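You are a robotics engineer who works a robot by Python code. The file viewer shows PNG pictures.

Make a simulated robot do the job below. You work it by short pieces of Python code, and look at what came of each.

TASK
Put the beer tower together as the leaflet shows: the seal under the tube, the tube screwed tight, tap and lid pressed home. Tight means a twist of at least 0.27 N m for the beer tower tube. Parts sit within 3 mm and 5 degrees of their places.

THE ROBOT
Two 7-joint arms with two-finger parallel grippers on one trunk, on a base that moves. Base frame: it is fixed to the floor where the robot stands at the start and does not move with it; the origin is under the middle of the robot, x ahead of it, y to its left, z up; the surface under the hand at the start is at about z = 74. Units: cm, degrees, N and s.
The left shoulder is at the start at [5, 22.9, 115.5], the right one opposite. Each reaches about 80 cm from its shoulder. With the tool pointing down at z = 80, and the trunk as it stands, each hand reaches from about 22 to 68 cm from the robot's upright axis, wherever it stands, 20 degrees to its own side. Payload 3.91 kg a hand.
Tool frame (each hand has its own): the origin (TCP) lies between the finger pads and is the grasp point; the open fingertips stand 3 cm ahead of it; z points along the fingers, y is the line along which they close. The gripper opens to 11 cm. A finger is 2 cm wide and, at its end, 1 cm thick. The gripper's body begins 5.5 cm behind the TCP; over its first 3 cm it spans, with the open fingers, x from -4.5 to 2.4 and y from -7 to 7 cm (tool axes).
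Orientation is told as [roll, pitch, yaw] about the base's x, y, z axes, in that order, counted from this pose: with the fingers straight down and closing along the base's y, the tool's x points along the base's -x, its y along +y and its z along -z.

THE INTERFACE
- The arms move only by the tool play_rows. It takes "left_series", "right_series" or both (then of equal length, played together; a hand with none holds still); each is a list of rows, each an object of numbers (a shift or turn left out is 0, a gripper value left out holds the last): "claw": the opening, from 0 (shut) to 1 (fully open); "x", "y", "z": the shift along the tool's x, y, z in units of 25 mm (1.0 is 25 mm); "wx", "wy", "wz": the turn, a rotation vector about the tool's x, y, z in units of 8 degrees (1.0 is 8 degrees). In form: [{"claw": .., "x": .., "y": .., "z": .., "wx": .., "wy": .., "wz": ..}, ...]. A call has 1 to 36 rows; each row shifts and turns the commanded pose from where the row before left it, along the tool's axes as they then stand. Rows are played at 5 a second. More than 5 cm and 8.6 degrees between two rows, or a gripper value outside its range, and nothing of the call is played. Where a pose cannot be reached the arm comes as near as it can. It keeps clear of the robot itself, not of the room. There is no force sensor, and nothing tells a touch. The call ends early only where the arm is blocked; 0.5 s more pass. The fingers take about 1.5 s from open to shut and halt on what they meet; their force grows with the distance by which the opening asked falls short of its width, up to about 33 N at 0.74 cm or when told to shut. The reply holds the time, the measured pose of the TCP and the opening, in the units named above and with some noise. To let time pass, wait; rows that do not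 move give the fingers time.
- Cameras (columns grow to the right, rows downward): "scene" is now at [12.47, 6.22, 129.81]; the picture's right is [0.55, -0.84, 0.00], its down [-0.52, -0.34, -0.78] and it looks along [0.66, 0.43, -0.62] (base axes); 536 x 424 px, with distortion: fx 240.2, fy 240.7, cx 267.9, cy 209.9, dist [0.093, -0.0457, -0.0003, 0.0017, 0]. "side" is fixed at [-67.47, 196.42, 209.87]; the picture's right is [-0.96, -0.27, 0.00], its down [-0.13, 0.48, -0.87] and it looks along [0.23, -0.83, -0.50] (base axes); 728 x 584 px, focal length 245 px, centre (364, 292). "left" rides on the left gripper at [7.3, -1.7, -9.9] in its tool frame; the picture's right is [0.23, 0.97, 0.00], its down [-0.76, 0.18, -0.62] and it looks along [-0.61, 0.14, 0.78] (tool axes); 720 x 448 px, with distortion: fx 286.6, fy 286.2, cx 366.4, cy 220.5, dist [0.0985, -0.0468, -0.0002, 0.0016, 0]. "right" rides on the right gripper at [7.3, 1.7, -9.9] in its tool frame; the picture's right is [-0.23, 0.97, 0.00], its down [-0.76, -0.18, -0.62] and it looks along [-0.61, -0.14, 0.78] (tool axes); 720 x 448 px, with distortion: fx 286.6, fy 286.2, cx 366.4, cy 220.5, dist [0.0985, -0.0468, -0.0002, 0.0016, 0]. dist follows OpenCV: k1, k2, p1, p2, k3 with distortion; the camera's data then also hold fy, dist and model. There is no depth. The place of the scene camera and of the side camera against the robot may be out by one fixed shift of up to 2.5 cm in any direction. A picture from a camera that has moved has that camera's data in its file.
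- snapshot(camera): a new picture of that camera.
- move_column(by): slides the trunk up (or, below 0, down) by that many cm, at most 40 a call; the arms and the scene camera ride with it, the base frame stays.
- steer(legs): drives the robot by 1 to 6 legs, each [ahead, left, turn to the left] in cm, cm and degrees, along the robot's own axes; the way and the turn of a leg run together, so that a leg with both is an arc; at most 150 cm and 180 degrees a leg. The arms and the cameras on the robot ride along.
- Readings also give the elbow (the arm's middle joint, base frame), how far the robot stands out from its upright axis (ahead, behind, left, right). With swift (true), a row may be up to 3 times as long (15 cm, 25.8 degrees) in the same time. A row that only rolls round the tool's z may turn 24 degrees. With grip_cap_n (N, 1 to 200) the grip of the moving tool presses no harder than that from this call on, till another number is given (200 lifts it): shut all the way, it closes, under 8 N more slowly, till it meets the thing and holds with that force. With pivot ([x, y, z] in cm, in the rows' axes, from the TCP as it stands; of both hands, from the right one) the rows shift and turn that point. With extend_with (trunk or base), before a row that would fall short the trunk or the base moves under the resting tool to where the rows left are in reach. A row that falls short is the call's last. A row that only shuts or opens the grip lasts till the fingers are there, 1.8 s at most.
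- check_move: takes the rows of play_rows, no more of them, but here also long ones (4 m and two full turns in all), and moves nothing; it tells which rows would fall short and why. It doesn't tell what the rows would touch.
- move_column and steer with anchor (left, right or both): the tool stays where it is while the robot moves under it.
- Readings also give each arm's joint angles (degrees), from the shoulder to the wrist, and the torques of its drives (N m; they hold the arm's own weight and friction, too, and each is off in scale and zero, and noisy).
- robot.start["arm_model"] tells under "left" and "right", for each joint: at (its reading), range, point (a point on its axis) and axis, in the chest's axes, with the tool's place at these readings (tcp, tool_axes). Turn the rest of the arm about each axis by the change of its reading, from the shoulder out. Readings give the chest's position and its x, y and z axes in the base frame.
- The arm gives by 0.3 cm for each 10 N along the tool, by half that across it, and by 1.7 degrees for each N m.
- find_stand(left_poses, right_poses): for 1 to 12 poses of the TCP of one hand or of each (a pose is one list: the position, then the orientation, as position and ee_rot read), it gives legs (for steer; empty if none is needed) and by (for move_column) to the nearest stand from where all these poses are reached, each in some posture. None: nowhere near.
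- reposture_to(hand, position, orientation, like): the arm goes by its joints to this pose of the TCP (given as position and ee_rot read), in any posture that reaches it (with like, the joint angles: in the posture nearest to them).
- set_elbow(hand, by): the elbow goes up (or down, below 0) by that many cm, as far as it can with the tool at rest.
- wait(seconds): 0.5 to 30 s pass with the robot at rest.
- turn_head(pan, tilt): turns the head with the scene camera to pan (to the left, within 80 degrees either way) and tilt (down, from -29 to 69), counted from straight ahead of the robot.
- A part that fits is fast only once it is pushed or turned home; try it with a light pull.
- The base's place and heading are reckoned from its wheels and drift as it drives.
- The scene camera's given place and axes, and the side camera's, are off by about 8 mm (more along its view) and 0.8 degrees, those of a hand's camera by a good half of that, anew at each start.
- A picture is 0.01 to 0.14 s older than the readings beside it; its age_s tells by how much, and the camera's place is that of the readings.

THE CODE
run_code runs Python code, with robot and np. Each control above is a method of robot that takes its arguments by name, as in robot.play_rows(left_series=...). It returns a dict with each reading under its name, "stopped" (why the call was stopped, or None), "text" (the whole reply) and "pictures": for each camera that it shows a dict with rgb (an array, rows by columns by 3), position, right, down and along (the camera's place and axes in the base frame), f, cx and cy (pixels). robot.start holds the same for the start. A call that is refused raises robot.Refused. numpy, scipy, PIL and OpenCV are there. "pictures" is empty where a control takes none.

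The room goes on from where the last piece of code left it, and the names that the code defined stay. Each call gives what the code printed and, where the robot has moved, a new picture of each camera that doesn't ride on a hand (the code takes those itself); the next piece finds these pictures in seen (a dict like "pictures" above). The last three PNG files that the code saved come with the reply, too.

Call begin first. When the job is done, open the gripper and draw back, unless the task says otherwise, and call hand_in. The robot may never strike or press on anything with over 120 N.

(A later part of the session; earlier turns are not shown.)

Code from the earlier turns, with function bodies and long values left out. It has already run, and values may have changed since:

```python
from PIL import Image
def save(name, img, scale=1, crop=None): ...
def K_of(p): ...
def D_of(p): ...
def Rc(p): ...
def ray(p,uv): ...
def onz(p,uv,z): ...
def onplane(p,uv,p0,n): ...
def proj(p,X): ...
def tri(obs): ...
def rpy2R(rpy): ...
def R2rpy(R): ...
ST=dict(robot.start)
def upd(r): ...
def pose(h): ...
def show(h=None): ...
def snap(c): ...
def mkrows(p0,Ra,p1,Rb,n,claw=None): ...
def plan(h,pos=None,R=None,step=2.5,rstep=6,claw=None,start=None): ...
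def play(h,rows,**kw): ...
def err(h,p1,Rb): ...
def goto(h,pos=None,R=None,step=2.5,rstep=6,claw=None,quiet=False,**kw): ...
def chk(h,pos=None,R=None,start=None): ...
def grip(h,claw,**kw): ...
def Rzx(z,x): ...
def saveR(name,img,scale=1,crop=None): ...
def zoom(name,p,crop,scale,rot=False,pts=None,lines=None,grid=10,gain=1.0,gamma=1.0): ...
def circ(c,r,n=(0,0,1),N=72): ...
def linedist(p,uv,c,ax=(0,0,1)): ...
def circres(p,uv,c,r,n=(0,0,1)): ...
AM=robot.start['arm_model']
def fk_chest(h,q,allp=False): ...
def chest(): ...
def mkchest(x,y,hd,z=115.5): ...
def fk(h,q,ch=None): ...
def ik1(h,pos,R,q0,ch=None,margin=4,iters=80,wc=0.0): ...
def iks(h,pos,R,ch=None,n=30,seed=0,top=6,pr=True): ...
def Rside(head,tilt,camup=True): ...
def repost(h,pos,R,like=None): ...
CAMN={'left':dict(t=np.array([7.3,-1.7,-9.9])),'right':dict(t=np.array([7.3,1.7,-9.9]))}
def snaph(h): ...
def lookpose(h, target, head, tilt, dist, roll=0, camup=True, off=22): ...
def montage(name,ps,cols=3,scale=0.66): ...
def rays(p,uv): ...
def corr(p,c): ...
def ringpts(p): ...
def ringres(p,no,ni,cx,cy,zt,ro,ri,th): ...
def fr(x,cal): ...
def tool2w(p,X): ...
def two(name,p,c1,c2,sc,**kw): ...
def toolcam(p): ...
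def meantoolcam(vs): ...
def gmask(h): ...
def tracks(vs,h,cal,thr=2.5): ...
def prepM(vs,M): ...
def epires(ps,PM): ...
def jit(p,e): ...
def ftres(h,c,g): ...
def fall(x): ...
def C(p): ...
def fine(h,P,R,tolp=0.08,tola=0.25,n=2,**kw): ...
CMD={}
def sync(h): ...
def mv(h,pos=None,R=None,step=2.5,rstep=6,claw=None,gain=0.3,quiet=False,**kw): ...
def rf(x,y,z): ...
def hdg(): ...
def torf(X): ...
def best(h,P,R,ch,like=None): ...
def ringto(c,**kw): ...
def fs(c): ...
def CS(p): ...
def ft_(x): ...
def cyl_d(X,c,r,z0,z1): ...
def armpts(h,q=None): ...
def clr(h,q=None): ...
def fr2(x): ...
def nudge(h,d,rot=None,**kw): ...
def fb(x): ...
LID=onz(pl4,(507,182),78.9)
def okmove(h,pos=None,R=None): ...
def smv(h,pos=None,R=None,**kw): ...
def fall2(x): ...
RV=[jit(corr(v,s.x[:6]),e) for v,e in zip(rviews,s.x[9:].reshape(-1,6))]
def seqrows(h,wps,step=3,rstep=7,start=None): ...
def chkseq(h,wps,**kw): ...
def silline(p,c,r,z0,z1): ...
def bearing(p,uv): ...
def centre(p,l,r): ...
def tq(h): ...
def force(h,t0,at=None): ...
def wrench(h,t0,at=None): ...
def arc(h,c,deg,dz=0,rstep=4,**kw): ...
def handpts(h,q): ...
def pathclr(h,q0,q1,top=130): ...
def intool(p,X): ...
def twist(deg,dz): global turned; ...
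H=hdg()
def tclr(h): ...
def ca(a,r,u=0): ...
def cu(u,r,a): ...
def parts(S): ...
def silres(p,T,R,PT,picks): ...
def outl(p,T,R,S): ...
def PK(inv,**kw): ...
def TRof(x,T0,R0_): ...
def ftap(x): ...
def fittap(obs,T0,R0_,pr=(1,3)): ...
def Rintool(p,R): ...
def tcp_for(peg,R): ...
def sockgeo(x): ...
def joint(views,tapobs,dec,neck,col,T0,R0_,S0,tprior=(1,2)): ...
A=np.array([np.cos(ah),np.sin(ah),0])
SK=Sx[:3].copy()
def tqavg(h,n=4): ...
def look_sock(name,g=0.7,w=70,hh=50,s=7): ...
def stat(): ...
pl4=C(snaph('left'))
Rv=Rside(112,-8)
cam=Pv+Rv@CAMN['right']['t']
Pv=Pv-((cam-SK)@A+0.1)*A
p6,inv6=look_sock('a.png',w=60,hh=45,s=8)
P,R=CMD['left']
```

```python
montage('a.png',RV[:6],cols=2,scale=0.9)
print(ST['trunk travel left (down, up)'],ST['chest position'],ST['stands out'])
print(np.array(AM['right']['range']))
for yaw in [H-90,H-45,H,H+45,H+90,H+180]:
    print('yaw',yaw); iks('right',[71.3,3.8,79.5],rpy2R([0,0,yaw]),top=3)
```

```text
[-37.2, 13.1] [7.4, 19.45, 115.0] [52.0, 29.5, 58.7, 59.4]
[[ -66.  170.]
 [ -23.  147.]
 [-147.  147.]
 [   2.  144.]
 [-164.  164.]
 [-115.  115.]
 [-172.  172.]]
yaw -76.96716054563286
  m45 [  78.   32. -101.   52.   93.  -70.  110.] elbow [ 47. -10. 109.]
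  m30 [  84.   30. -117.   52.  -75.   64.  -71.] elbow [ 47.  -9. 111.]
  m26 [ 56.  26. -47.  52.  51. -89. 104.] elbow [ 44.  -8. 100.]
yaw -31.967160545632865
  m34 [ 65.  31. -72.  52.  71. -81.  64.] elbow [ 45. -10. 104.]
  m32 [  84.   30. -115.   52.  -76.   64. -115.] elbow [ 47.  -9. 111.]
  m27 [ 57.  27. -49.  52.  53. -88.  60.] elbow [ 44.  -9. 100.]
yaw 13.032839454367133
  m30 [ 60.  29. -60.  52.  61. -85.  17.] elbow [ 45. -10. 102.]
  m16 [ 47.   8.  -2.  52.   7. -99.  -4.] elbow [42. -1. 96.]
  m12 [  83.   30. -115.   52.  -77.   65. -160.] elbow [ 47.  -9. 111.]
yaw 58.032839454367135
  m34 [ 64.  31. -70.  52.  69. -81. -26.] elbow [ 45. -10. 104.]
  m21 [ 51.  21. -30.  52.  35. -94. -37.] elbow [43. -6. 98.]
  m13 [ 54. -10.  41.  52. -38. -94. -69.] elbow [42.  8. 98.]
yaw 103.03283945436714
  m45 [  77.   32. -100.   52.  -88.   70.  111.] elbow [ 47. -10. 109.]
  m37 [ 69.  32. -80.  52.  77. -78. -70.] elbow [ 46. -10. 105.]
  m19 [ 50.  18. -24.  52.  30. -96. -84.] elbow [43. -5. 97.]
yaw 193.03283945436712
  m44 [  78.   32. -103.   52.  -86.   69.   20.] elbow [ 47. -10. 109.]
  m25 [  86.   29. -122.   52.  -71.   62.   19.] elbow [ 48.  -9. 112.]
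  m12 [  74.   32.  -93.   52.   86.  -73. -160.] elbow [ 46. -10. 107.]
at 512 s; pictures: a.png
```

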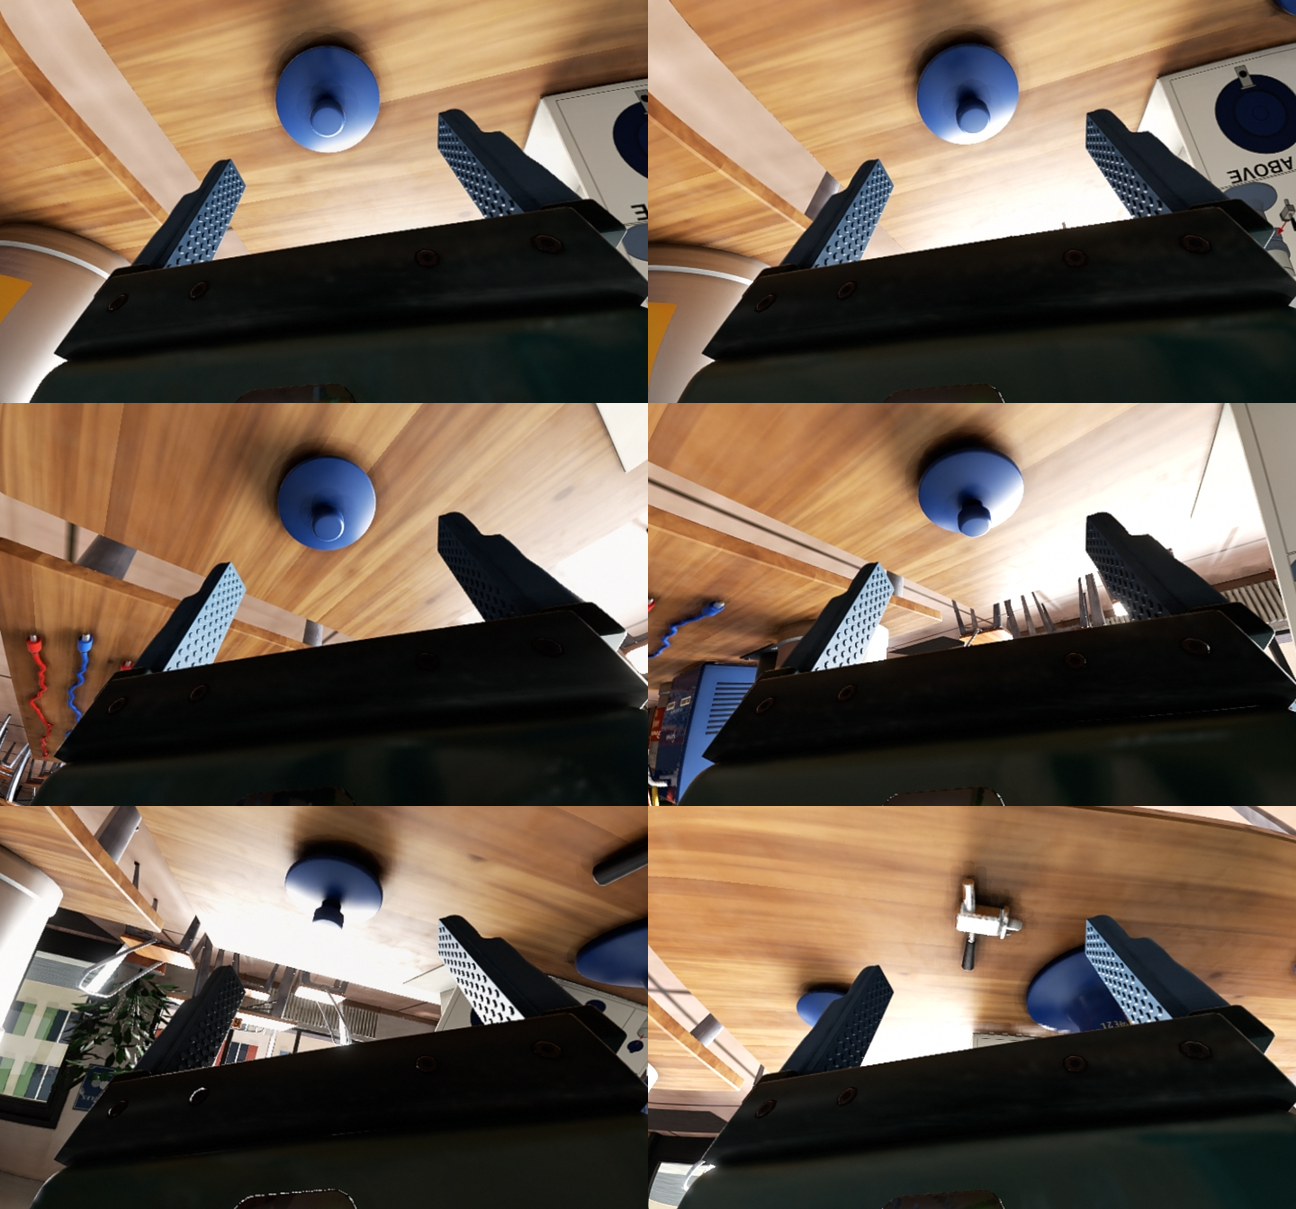

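```python
c,Cr=chest()
chH=(np.array([c[0],c[1],127.0]),Cr)
for camup in [True,False]:
  for tilt in [55,65,75]:
    print('camup',camup,'tilt',tilt)
    print(' pick'); iks('right',[71.3,3.8,79.5],Rside(H-5,tilt,camup),top=2)
    for z in [132,139]:
        print(' place',z); iks('right',[55.4,38.3,z],Rside(H+33,tilt,camup),ch=chH,top=2)
```

```text
camup True tilt 55
 pick
  m54 [  67.   49.  -92.   85.   43.  -48. -118.] elbow [ 42. -19. 106.]
  m30 [  82.   46. -116.   85. -134.   40.   74.] elbow [ 44. -17. 111.]
 place 132
  m33 [ 119.   10.  -90.   82.   95.  -72. -137.] elbow [ 44.   1. 142.]
  m25 [ 141.    4. -120.   82.  126.  -50. -147.] elbow [ 37.   2. 151.]
 place 139
  m28 [ 119.    6.  -77.   70.   92.  -85. -144.] elbow [ 44.   3. 142.]
  m27 [ 129.    7.  -93.   70.  107.  -74. -145.] elbow [ 41.   2. 146.]
camup True tilt 65
 pick
  m45 [  74.   46.  -99.   79. -119.   50.   52.] elbow [ 44. -17. 108.]
  m42 [  70.   46.  -93.   79.   59.  -53. -130.] elbow [ 43. -17. 107.]
 place 132
  m26 [ 123.    4.  -96.   71.  109.  -77. -146.] elbow [ 43.   4. 144.]
  m25 [ 111.    4.  -77.   71.   90.  -90. -144.] elbow [ 46.   5. 139.]
 place 139
  m21 [ 120.   -1.  -77.   57.   97.  -94. -150.] elbow [ 43.   7. 143.]
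  m18 [ 131.   -0.  -98.   57.  118.  -83. -154.] elbow [ 40.   6. 147.]
camup True tilt 75
 pick
  m47 [  76.   41. -100.   70. -104.   57.   41.] elbow [ 45. -15. 109.]
  m32 [  73.   42.  -93.   70.   72.  -60. -140.] elbow [ 44. -15. 108.]
 place 132
  m19 [115.  -2. -82.  57. -80.  96.  30.] elbow [ 44.   8. 140.]
  m18 [ 125.   -2. -101.   57.  120.  -86. -154.] elbow [ 42.   7. 144.]
 place 139
  m12 [ 122.   -9.  -79.   40.  101. -103. -159.] elbow [ 41.  11. 143.]
  m10 [119. -10. -73.  40. -85. 105.  22.] elbow [ 41.  11. 142.]
camup False tilt 55
 pick
  m59 [ 50.  47. -67.  85.  37. -55.  51.] elbow [ 40. -18. 101.]
  m50 [ 32.  36. -35.  85.  27. -65.  33.] elbow [ 36. -15.  94.]
 place 132
  m32 [ 112.    9.  -81.   82.  -93.   79. -137.] elbow [ 46.   2. 139.]
  m24 [ 143.    3. -123.   82.  -50.   49. -148.] elbow [ 36.   3. 151.]
 place 139
  m24 [ 113.    4.  -68.   70.  -96.   91. -144.] elbow [ 45.   4. 140.]
  m18 [ 144.    2. -117.   70.  -47.   60. -154.] elbow [ 36.   3. 152.]
camup False tilt 65
 pick
  m59 [ 64.  46. -83.  79.  55. -56.  47.] elbow [ 42. -17. 105.]
  m51 [ 52.  43. -64.  79.  48. -64.  41.] elbow [ 41. -17. 101.]
 place 132
  m27 [ 113.    4.  -79.   71.  -87.   88. -144.] elbow [ 45.   5. 139.]
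  m19 [ 137.    0. -117.   71.  -49.   65. -153.] elbow [ 38.   5. 149.]
 place 139
  m16 [ 115.   -2.  -68.   57.  -92.   99. -150.] elbow [ 44.   7. 141.]
  m13 [ 139.   -2. -113.   57.  -46.   76. -159.] elbow [ 37.   6. 150.]
camup False tilt 75
 pick
  m42 [ 55.  38. -61.  70.  55. -73.  33.] elbow [ 42. -14. 101.]
  m34 [ 45.  32. -41.  70.  42. -81.  26.] elbow [ 41. -12.  97.]
 place 132
  m14 [ 132.   -4. -114.   58.  -47.   80. -158.] elbow [ 39.   8. 147.]
  m11 [ 107.   -4.  -68.   57.  -94.  104. -150.] elbow [ 45.   9. 137.]
 place 139
  m12 [ 126.   -9.  -90.   40.  -67.   99. -160.] elbow [ 40.  10. 145.]
  m9 [ 119.  -10.  -71.   40.  -87.  106. -158.] elbow [ 41.  11. 142.]
at 512 s; pictures: none, as the robot has not moved
```

```python
ims=[]; invs=[]
for i in [0,2,3,4]:
    p=RV[i] if 'cal' in RV[i] else C(RV[i])
    uv=proj(p,[71.3,3.8,77])[0]; u,v=int(uv[0]),int(uv[1])
    invs.append(zoom(f'z{i}.png',p,(u-75,max(0,v-75),u+75,max(0,v-75)+150),4,gamma=0.8,rot=True)); ims.append(np.array(Image.open(f'z{i}.png')))
    print(i,np.round(p['position'],1))
save('a.png',np.vstack([np.hstack(ims[:2]),np.hstack(ims[2:])]))
```

```text
0 [ 61.2   3.7 102.5]
2 [ 59.9  12.2 102.5]
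3 [51.3  8.4 95.8]
4 [47.1 -4.8 93.3]
at 512 s; pictures: z3.png, z4.png, a.png
```

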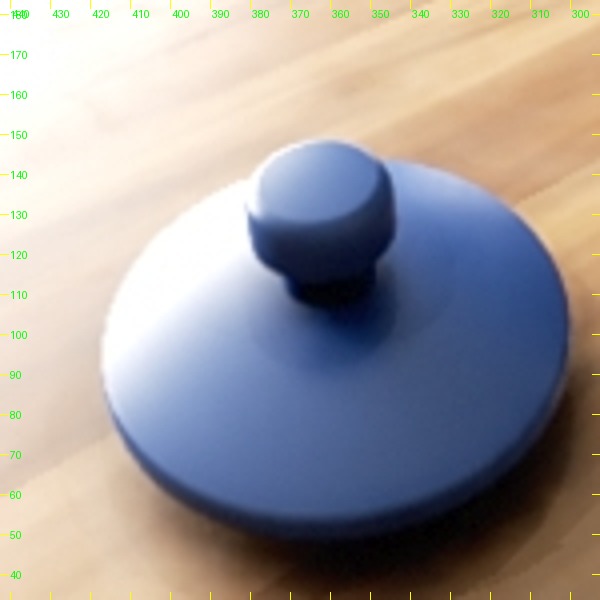

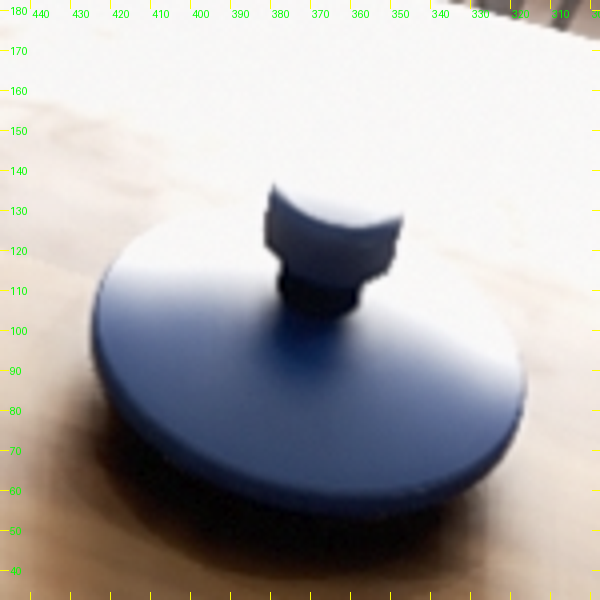

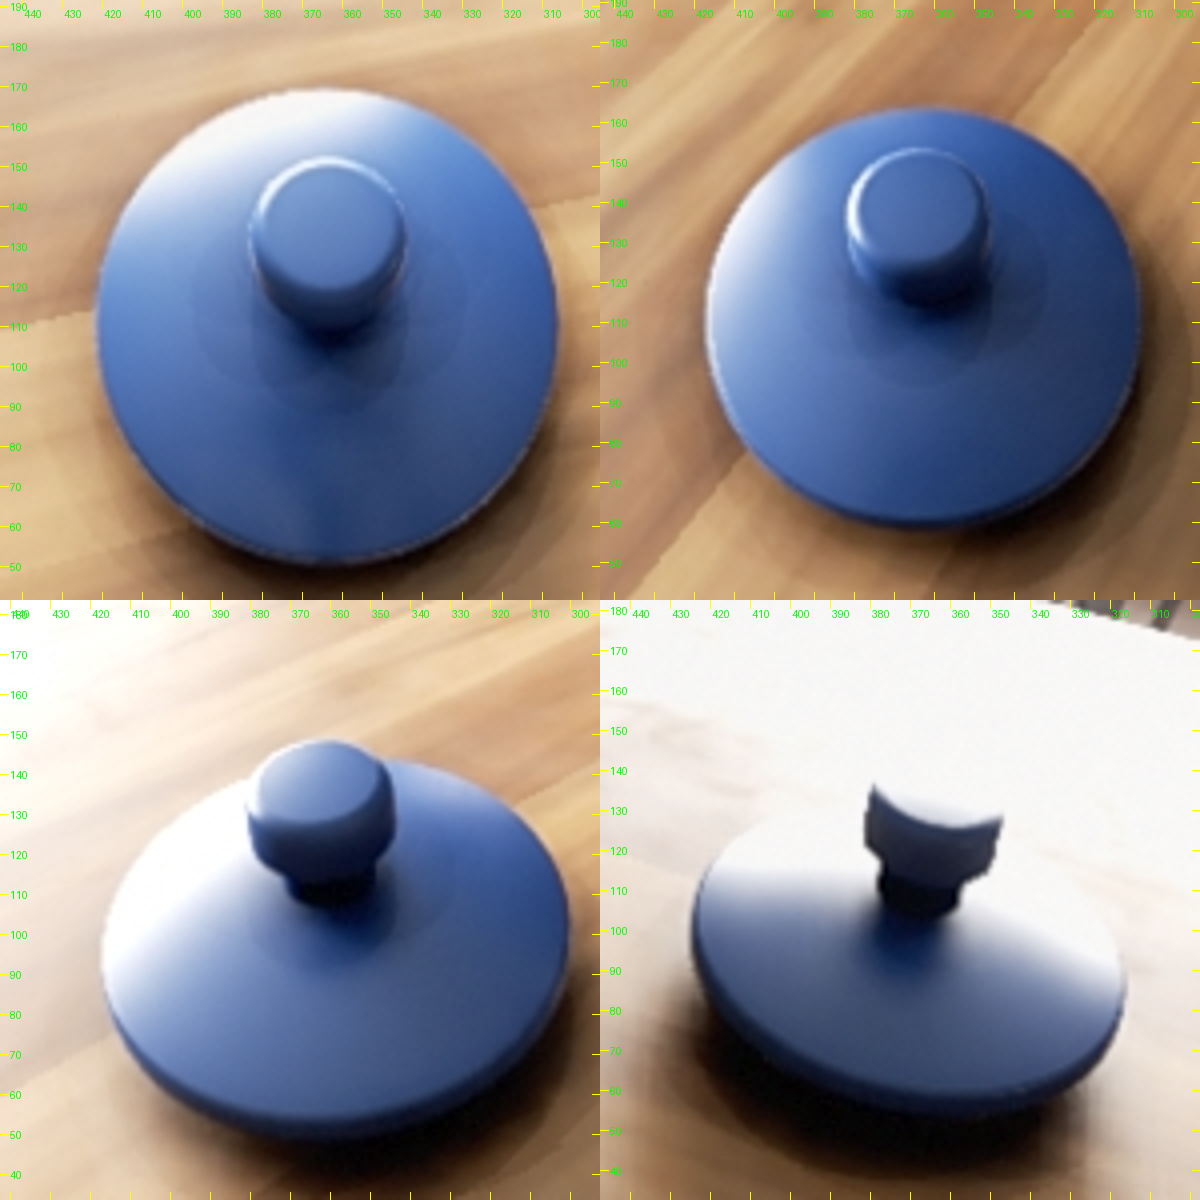

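```python
from scipy.optimize import least_squares
PV=[C(RV[i]) for i in [0,2,3,4]]
ktop=[invs[0](328,223),invs[1](317,207),invs[2](318,182)]
print(tri(list(zip(PV[:3],ktop))))
# flange: upper edge on the far side, lower edge on the near side
far=[[(97,320),(320,88),(558,320),(160,162),(490,155)],[(106,310),(325,106),(541,310),(190,152),(460,152)],[(102,350),(570,325),(180,217),(480,184)],[(92,325),(527,375)]]
near=[[(330,565),(170,499),(495,492)],[(325,528),(180,475),(470,475)],[(320,537),(170,489),(480,486)],[(340,515),(170,452),(480,474)]]
def res(x):
    o=[]
    for p,inv,F,N in zip(PV,invs,far,near):
        o+=[circres(p,inv(*q),[x[0],x[1],x[2]],x[4]) for q in F]
        o+=[circres(p,inv(*q),[x[0],x[1],x[3]],x[4]) for q in N]
    return np.array(o)
s=least_squares(res,[71.3,3.8,75.6,75.1,5.2]); print(s.x,np.round(s.fun,1))
x=s.x
ims=[]
for k,i in enumerate([0,2,3,4]):
    p=PV[k]; uv=proj(p,[71.3,3.8,77])[0]; u,v=int(uv[0]),int(uv[1])
    L=[circ([x[0],x[1],x[2]],x[4]),circ([x[0],x[1],x[3]],x[4]),circ([x[0],x[1],79.0],1.5),circ([x[0],x[1],77.7],1.5),circ([x[0],x[1],76.5],0.95)]
    zoom('z.png',p,(u-75,max(0,v-75),u+75,max(0,v-75)+150),4,gamma=0.8,rot=True,lines=L); ims.append(np.array(Image.open('z.png')))
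save('a.png',np.vstack([np.hstack(ims[:2]),np.hstack(ims[2:])]))
```

```text
(array([71.5 ,  3.02, 79.68]), [0.22509857571676123, 0.13219698282407635, 0.10075127147685205])
[71.37  3.07 76.57 76.03  5.18] [0.1 2.1 0.7 1.3 1.6 2.6 1.7 2.  1.1 0.6 1.7 0.5 1.1 0.4 1.5 1.2 0.7 2.1 1.6 0.6 1.4 0.2 1.4 3.8 1.6 0.3 0.8 3. ]
at 512 s; pictures: z.png, a.png
```

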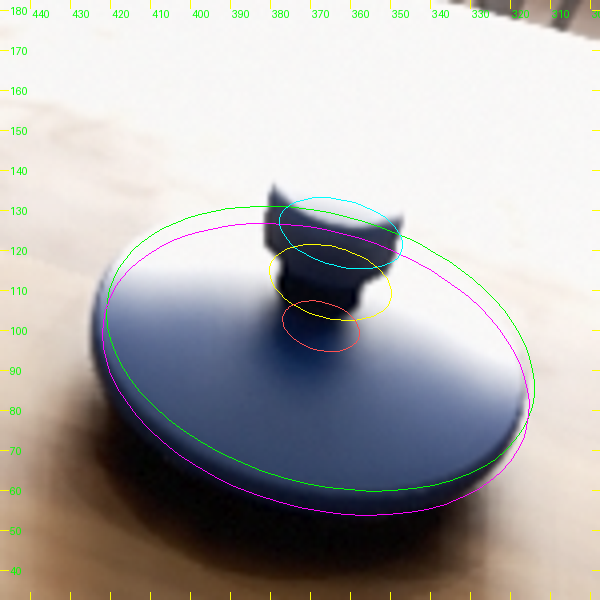

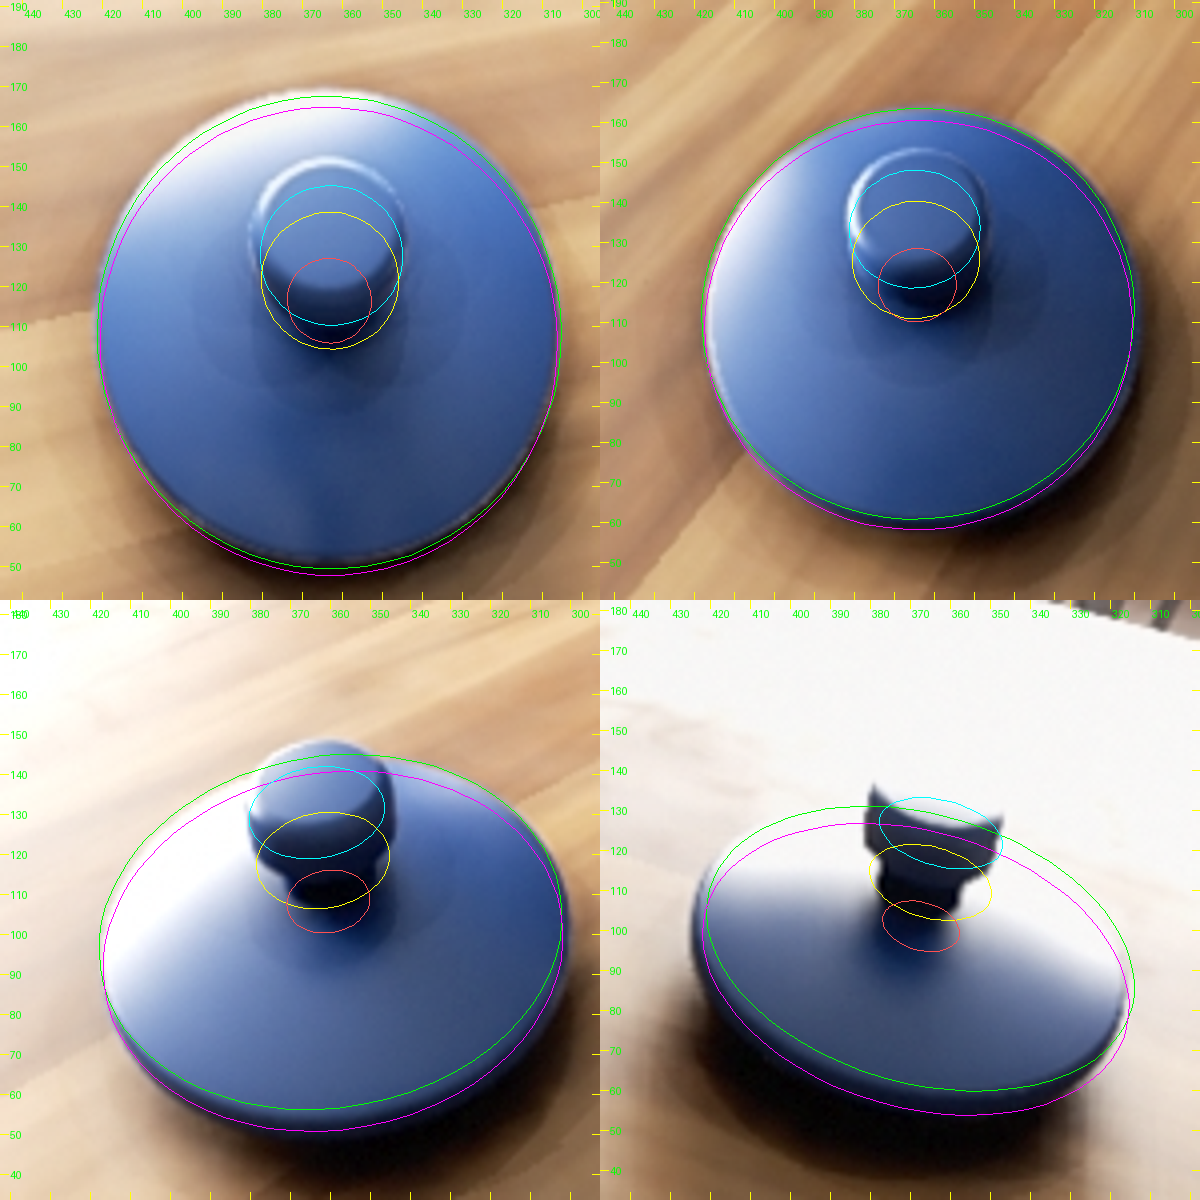

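```python
KN=np.array([71.35,3.1,79.2])
Rg=Rside(H-5,60,False)
P0=KN-17*Rg[:,2]
q0=np.array(ST['right_joint angles'])
for like in [[70,55,-85,105,55,-50,47],[80,55,-100,105,-120,45,-125]]:
    q,ok=ik1('right',P0,Rg,like); print(ok,np.round(q),pathclr('right',q0,q))
    T=np.array([fk('right',q0*(1-t)+q*t)[0] for t in np.linspace(0,1,7)]); print(np.round(T,0).tolist())
p=CS(snap('scene')); save('a.png',p['rgb'],2)
```

```text
True [ 76.  65. -83. 114.  57. -71.  59.] (np.float64(19.2), np.float64(91.3))
[[56.0, 8.0, 100.0], [61.0, 7.0, 107.0], [66.0, 4.0, 111.0], [71.0, -0.0, 110.0], [72.0, -3.0, 105.0], [70.0, -2.0, 99.0], [63.0, 2.0, 94.0]]
True [  90.   65.  -99.  114. -120.   66. -118.] (np.float64(18.7), np.float64(87.6))
[[56.0, 8.0, 100.0], [60.0, 9.0, 98.0], [62.0, 8.0, 97.0], [64.0, 7.0, 95.0], [65.0, 6.0, 94.0], [64.0, 4.0, 94.0], [63.0, 2.0, 94.0]]
at 512 s; pictures: a.png
```

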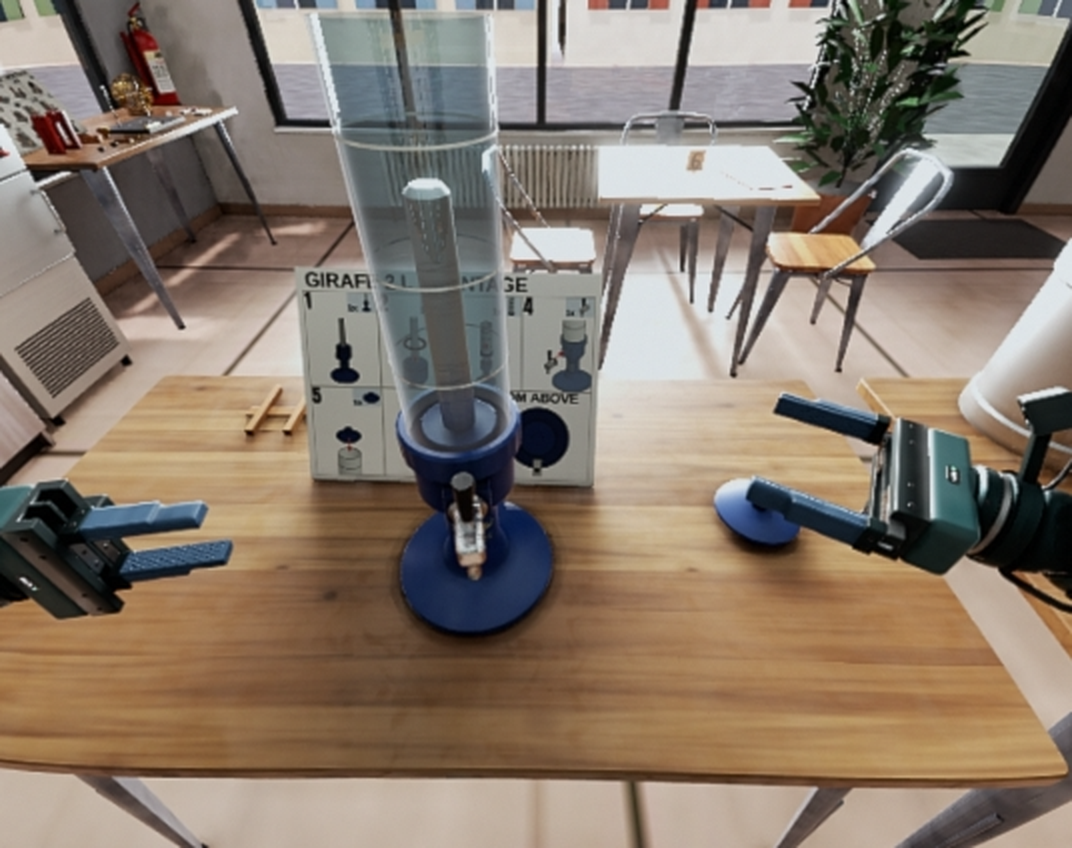

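```python
print('keg edge',torf(onz(p,(482,200),74)))
repost('right',P0,Rg,[76,65,-83,114,57,-71,59]); sync('right')
smv('right',P0,Rg)
LV=[C(snaph('right'))]
smv('right',KN-9*Rg[:,2],Rg,step=1.5); upd(robot.wait(seconds=0.5))
LV.append(C(snaph('right')))
def lidlines(c,ztop=79.9):
    dz=ztop-79.9
    return [circ([c[0],c[1],76.55+dz],5.2),circ([c[0],c[1],76.0+dz],5.2),circ([c[0],c[1],79.8+dz],1.55),circ([c[0],c[1],78.5+dz],1.55)]
linv=[]
for k,p in enumerate(LV):
    uv=proj(p,[71.3,3.1,77])[0]; u,v=int(uv[0]),int(uv[1]); w=[80,110][k]
    linv.append(zoom(['a.png','b.png'][k],p,(u-w,max(0,v-w),u+w,max(0,v-w)+2*w),[5,4][k],gamma=0.8,rot=True,lines=lidlines(KN),grid=20))
```

```text
keg edge [ 84.07 -74.02  74.  ]
right [63.03, 1.91, 93.88] [-0.1, -30.0, 8.0] w 10.99 q [72.9, 64.6, -79.2, 114.2, 56.2, -71.8, 58.4] el [37.36, -24.99, 111.53]
t 517.0 base [7.47, 19.32, 12.7] chest [7.49, 19.31, 115.49] stopped None
right at [62.71, 1.91, 94.01] err [ 0.22  0.   -0.09] [ 0.09  0.01 -0.02] w 10.99 q [72.9, 64.7, -79.2, 114.6, 56.2, -72.0, 58.6]
right at [67.01, 2.45, 87.1] err [-0.12  0.02 -0.11] [ 0.09  0.01 -0.02] w 10.99 q [66.6, 57.6, -81.4, 101.0, 50.7, -62.9, 56.4]
at 520 s; pictures: scene, side, a.png, b.png
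```

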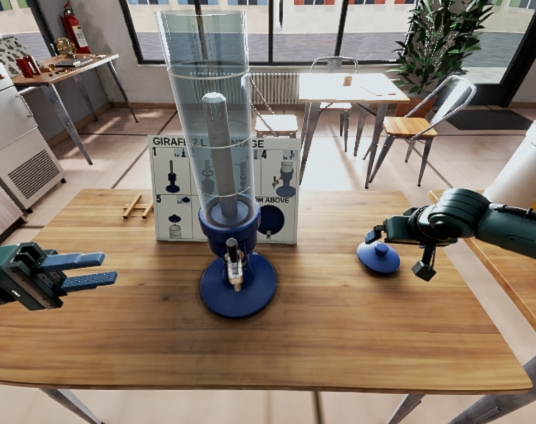

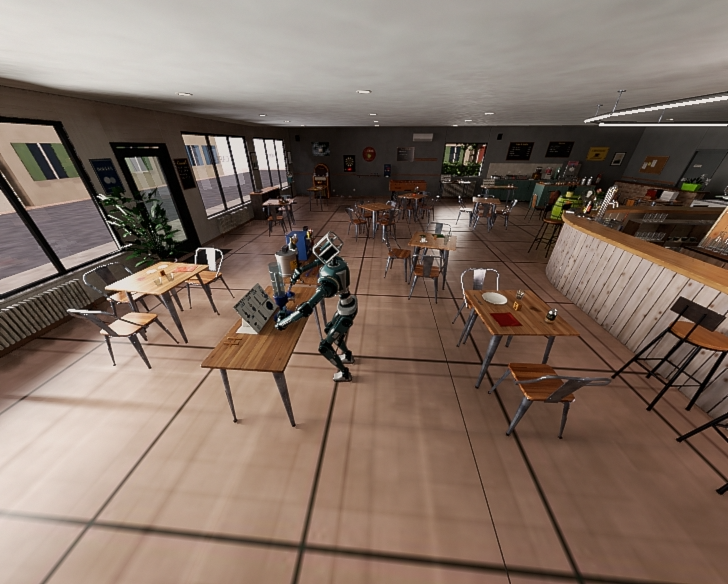

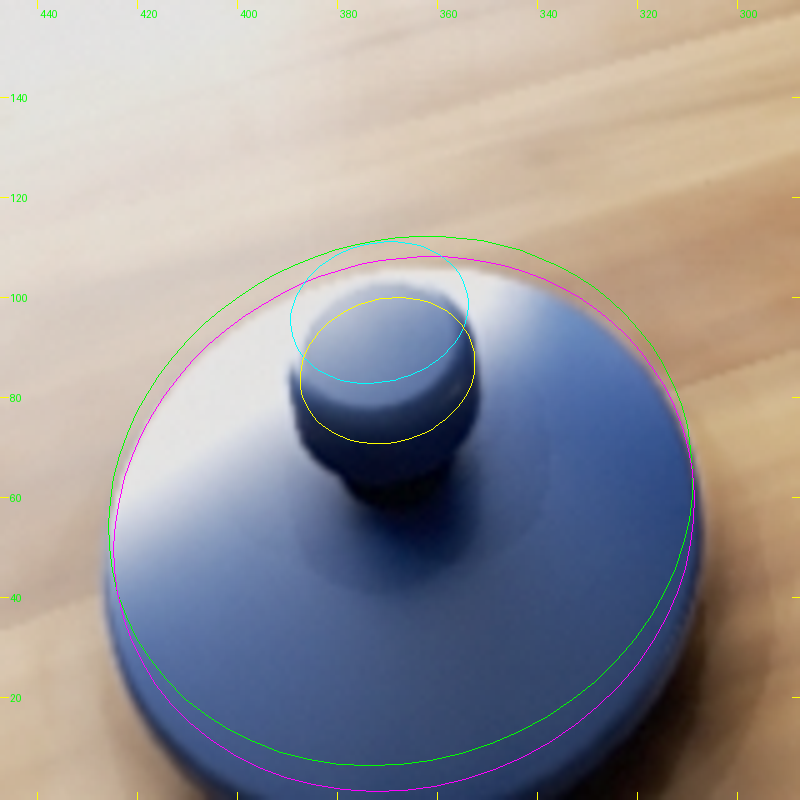

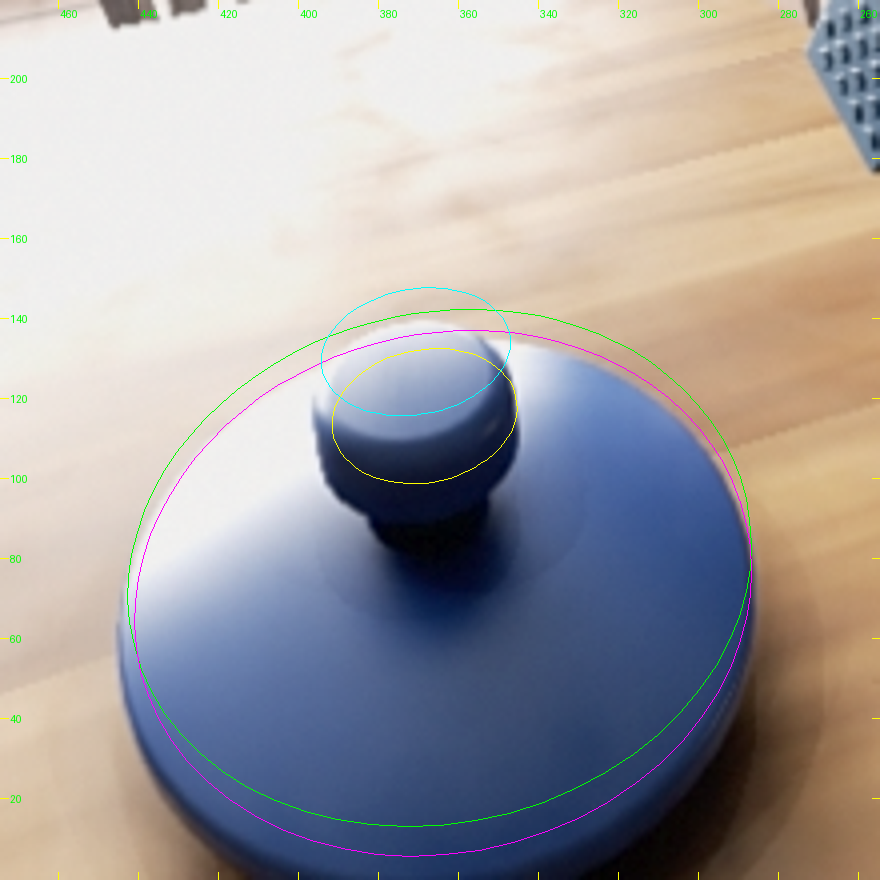

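```python
tgt=np.array([71.0,3.1,77.5])
for hd_,tl,d in [(H-5,88,24),(H+40,60,22),(H-5,32,23)]:
    Pv,Rv=lookpose('right',tgt,hd_,tl,d,camup=False,off=26)
    print(np.round(Pv,1), 'cam',np.round(Pv+Rv@CAMN['right']['t'],1))
    if Pv[2]>84 and smv('right',Pv,Rv,step=2):
        upd(robot.wait(seconds=0.5)); LV.append(C(snaph('right')))
ims=[]
for k in range(2,len(LV)):
    p=LV[k]; uv=proj(p,tgt)[0]; u,v=int(uv[0]),int(uv[1]); w=90
    linv.append(zoom(['a.png','b.png','c.png'][k-2],p,(u-w,max(0,v-w),u+w,max(0,v-w)+2*w),5,gamma=0.8,rot=True,grid=20))
```

```text
[67.4  3.  89. ] cam [59.6  3.7 98.6]
right at [67.38, 2.89, 88.8] err [0.01 0.16 0.17] [-0.18 -0.13 -0.07] w 10.99 q [76.4, 45.5, -82.1, 77.7, 80.1, -84.6, 36.9]
[66.6 -2.2 84.8] cam [ 58.5 -10.2  89.8]
right at [66.69, -2.24, 84.93] err [-0.05 -0.   -0.1 ] [-0.06  0.26  0.33] w 10.99 q [60.5, 65.5, -76.1, 89.2, 88.7, -48.1, -21.3]
[60.5  2.  80.8] cam [48.2  2.  79.9]
at 524 s; pictures: scene, side, a.png, b.png
```

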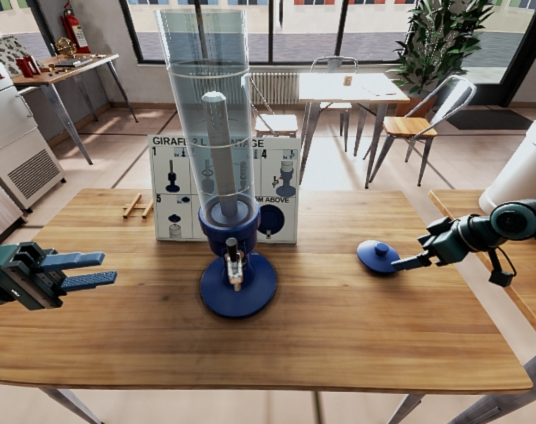

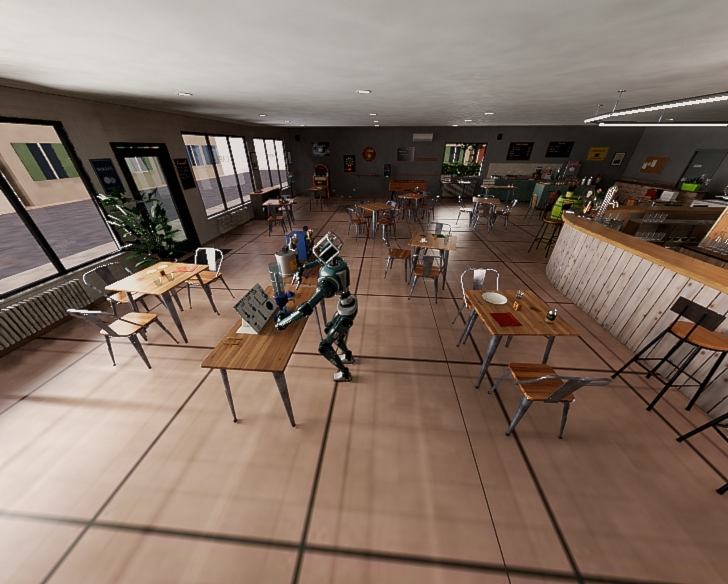

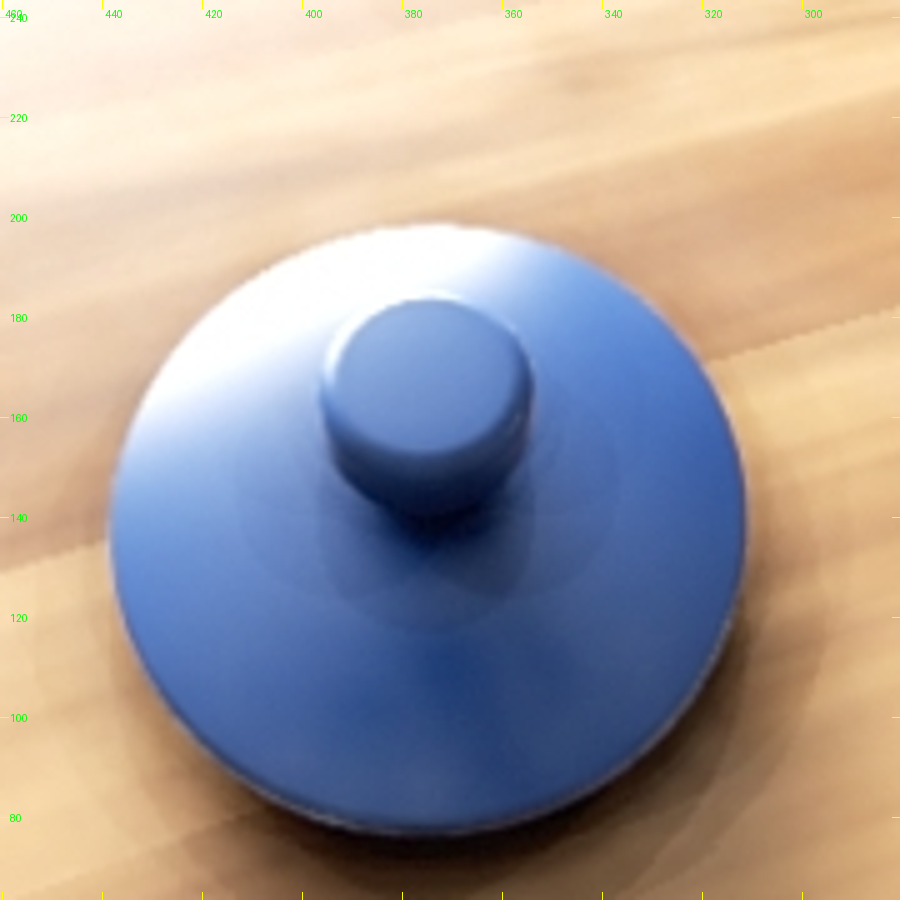

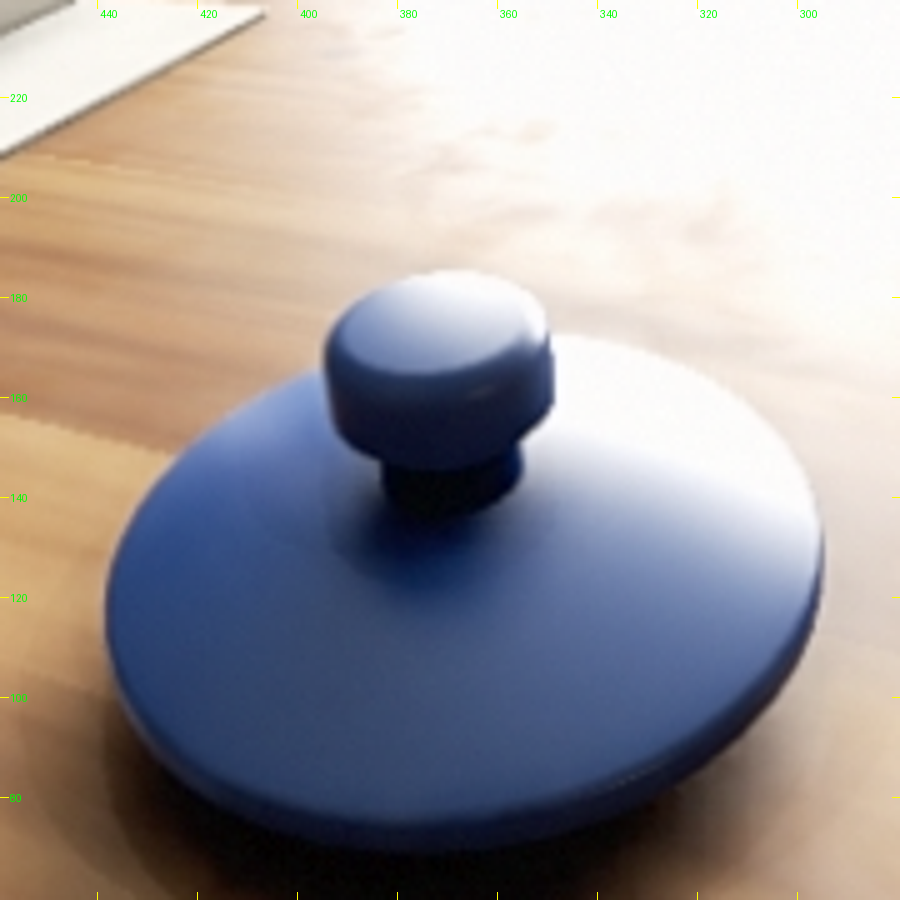

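```python
far=[[(410,269),(600,328),(690,455),(150,430),(250,313)],[(560,348),(690,430),(750,555),(160,505),(240,413)],[(435,224),(110,530),(746,510),(200,322),(650,300)],[(106,610),(160,472),(250,402),(640,346),(770,428),(822,545)]]
near=[[(150,745),(660,680)],[(170,795),(700,755)],[(430,838),(230,780),(650,745)],[(420,853),(220,808),(650,800),(770,700)]]
ktp=[(386,345),(412,381),(426,376),(437,322)]
kside=[[(291,385),(479,375)],[(314,415),(519,412)],[(321,395),(533,385)],[(326,385),(554,385)]]
kbot=[[(385,484)],[(415,521)],[(428,516)],[(440,470)]]
def res(x):
    o=[]
    for p,inv,F,N,K,KS,KB in zip(LV,linv,far,near,ktp,kside,kbot):
        o+=[circres(p,inv(*q),[x[0],x[1],x[2]],x[4]) for q in F]
        o+=[circres(p,inv(*q),[x[0],x[1],x[3]],x[4]) for q in N]
        o+=list(proj(p,[x[0],x[1],x[5]])[0]-np.array(inv(*K)))
        for q in KS:
            oo,d=ray(p,inv(*q)); n=np.cross(d,[0,0,1]); n/=np.linalg.norm(n); o.append(13*(abs((np.array([x[0],x[1],0])-oo)@n)-x[6]))
        o+=[circres(p,inv(*q),[x[0],x[1],x[7]],x[6]-0.05) for q in KB]
    return np.array(o)
s=least_squares(res,[71.,3.1,76.3,75.8,5.2,79.5,1.6,78.2]); print(s.x,np.round(s.fun,1)); xl=s.x
ims=[]
for k,p in enumerate(LV):
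    uv=proj(p,tgt)[0]; u,v=int(uv[0]),int(uv[1]); w=100; x=xl
    L=[circ([x[0],x[1],x[2]],x[4]),circ([x[0],x[1],x[3]],x[4]),circ([x[0],x[1],x[5]],x[6]-.15),circ([x[0],x[1],x[7]],x[6]),circ([x[0],x[1],x[7]-1.2],1.0)]
    zoom('z.png',p,(u-w,max(0,v-w),u+w,max(0,v-w)+2*w),3,gamma=0.8,rot=True,lines=L,grid=0); ims.append(np.array(Image.open('z.png')))
save('a.png',np.vstack([np.hstack(ims[:2]),np.hstack(ims[2:])]))
```

```text
[71.24  3.26 75.84 75.41  5.33 79.25  1.65 77.93] [ 1.2  1.   0.6  2.3  0.1  1.5  1.1  2.4  1.1 -1.5  1.3  1.1  0.5  0.2  0.1  0.7  0.   0.8  1.4  0.4  0.2 -0.3  0.9  0.2  0.6  1.1  1.2  0.9  0.4  0.4  1.9
  0.8 -1.  -0.2  0.4 -1.2  0.2  0.9  0.5  0.2  1.4  0.1  0.3  0.1  0.2  0.2  0.6  0.7 -1.3 -0.  -0.   0.7]
at 524 s; pictures: z.png, a.png
```

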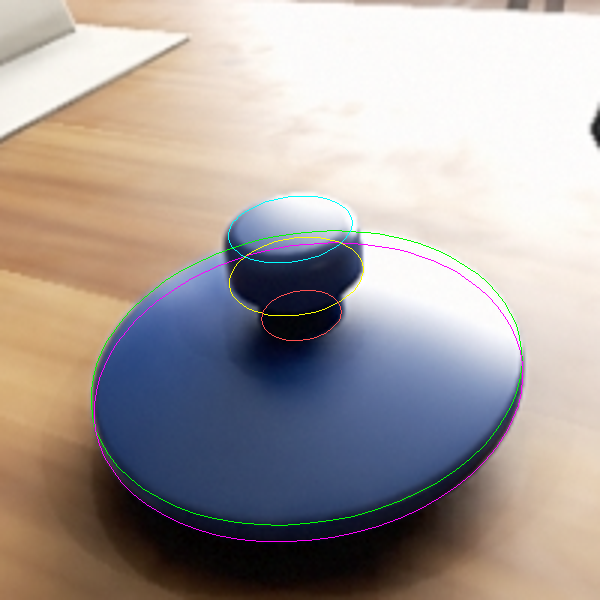

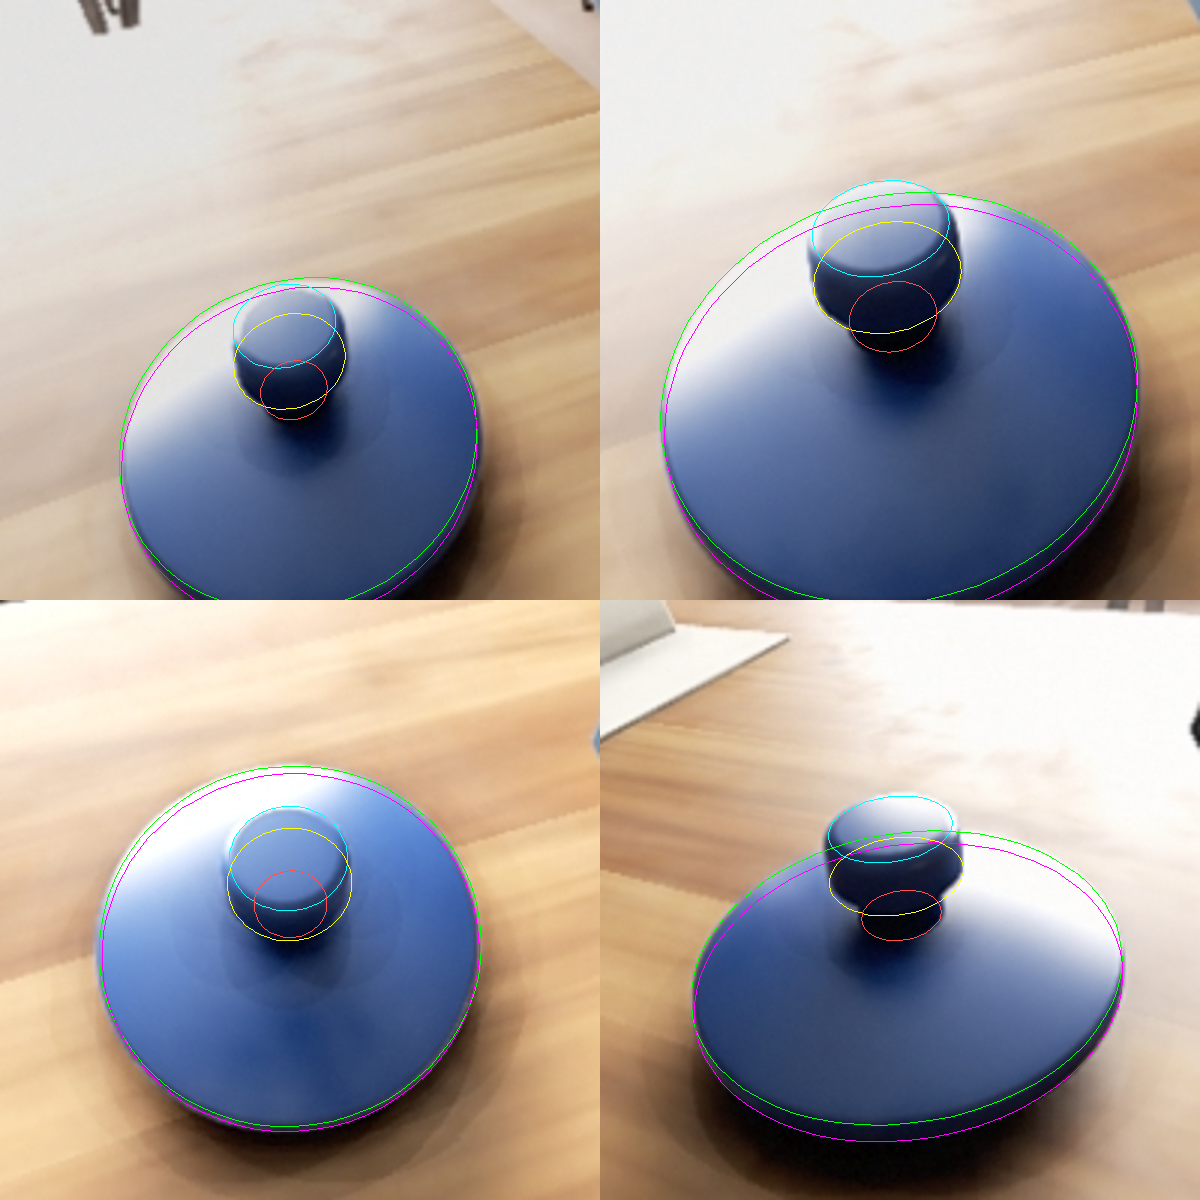

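```python
KN=np.array([xl[0],xl[1],78.6])
Pg=KN-1.8*Rg[:,2]
smv('right',Pg-7*Rg[:,2],Rg,step=2)
grip('right',0.5)
smv('right',Pg-2.5*Rg[:,2],Rg,step=1)
smv('right',Pg,Rg,step=0.5)
smv('right',Pg,Rg)
def lidL(c,n=(0,0,1)):
    # c = centre of flange underside
    n=np.array(n,float); c=np.array(c,float)
    return [circ(c+0.43*n,5.33,n),circ(c,5.33,n),circ(c+3.84*n,1.5,n),circ(c+2.52*n,1.65,n)]
p=C(snaph('right')); zoom('a.png',p,(200,0,560,300),3,gamma=0.8,rot=True,lines=lidL([xl[0],xl[1],xl[3]]),grid=0)
```

```text
right at [66.85, 2.85, 86.26] err [ 0.04 -0.21 -0.04] [-0.09 -0.01 -0.02] w 10.99 q [62.9, 57.0, -77.6, 101.0, 49.1, -63.6, 55.7]
right grip 5.53
right at [69.07, 2.97, 82.29] err [ 0.04 -0.01  0.03] [ 0.   -0.    0.03] w 5.53 q [60.1, 52.2, -78.3, 91.6, 47.2, -58.3, 53.5]
right at [70.28, 3.19, 80.08] err [ 0.07 -0.06  0.08] [-0.17 -0.02 -0.17] w 5.53 q [58.9, 49.3, -78.5, 86.1, 46.7, -55.4, 52.0]
right at [70.27, 3.17, 80.1] err [ 0.08 -0.04  0.06] [-0.19  0.07 -0.17] w 5.53 q [58.9, 49.4, -78.5, 86.2, 46.7, -55.5, 52.1]
at 530 s; pictures: scene, side, a.png
```

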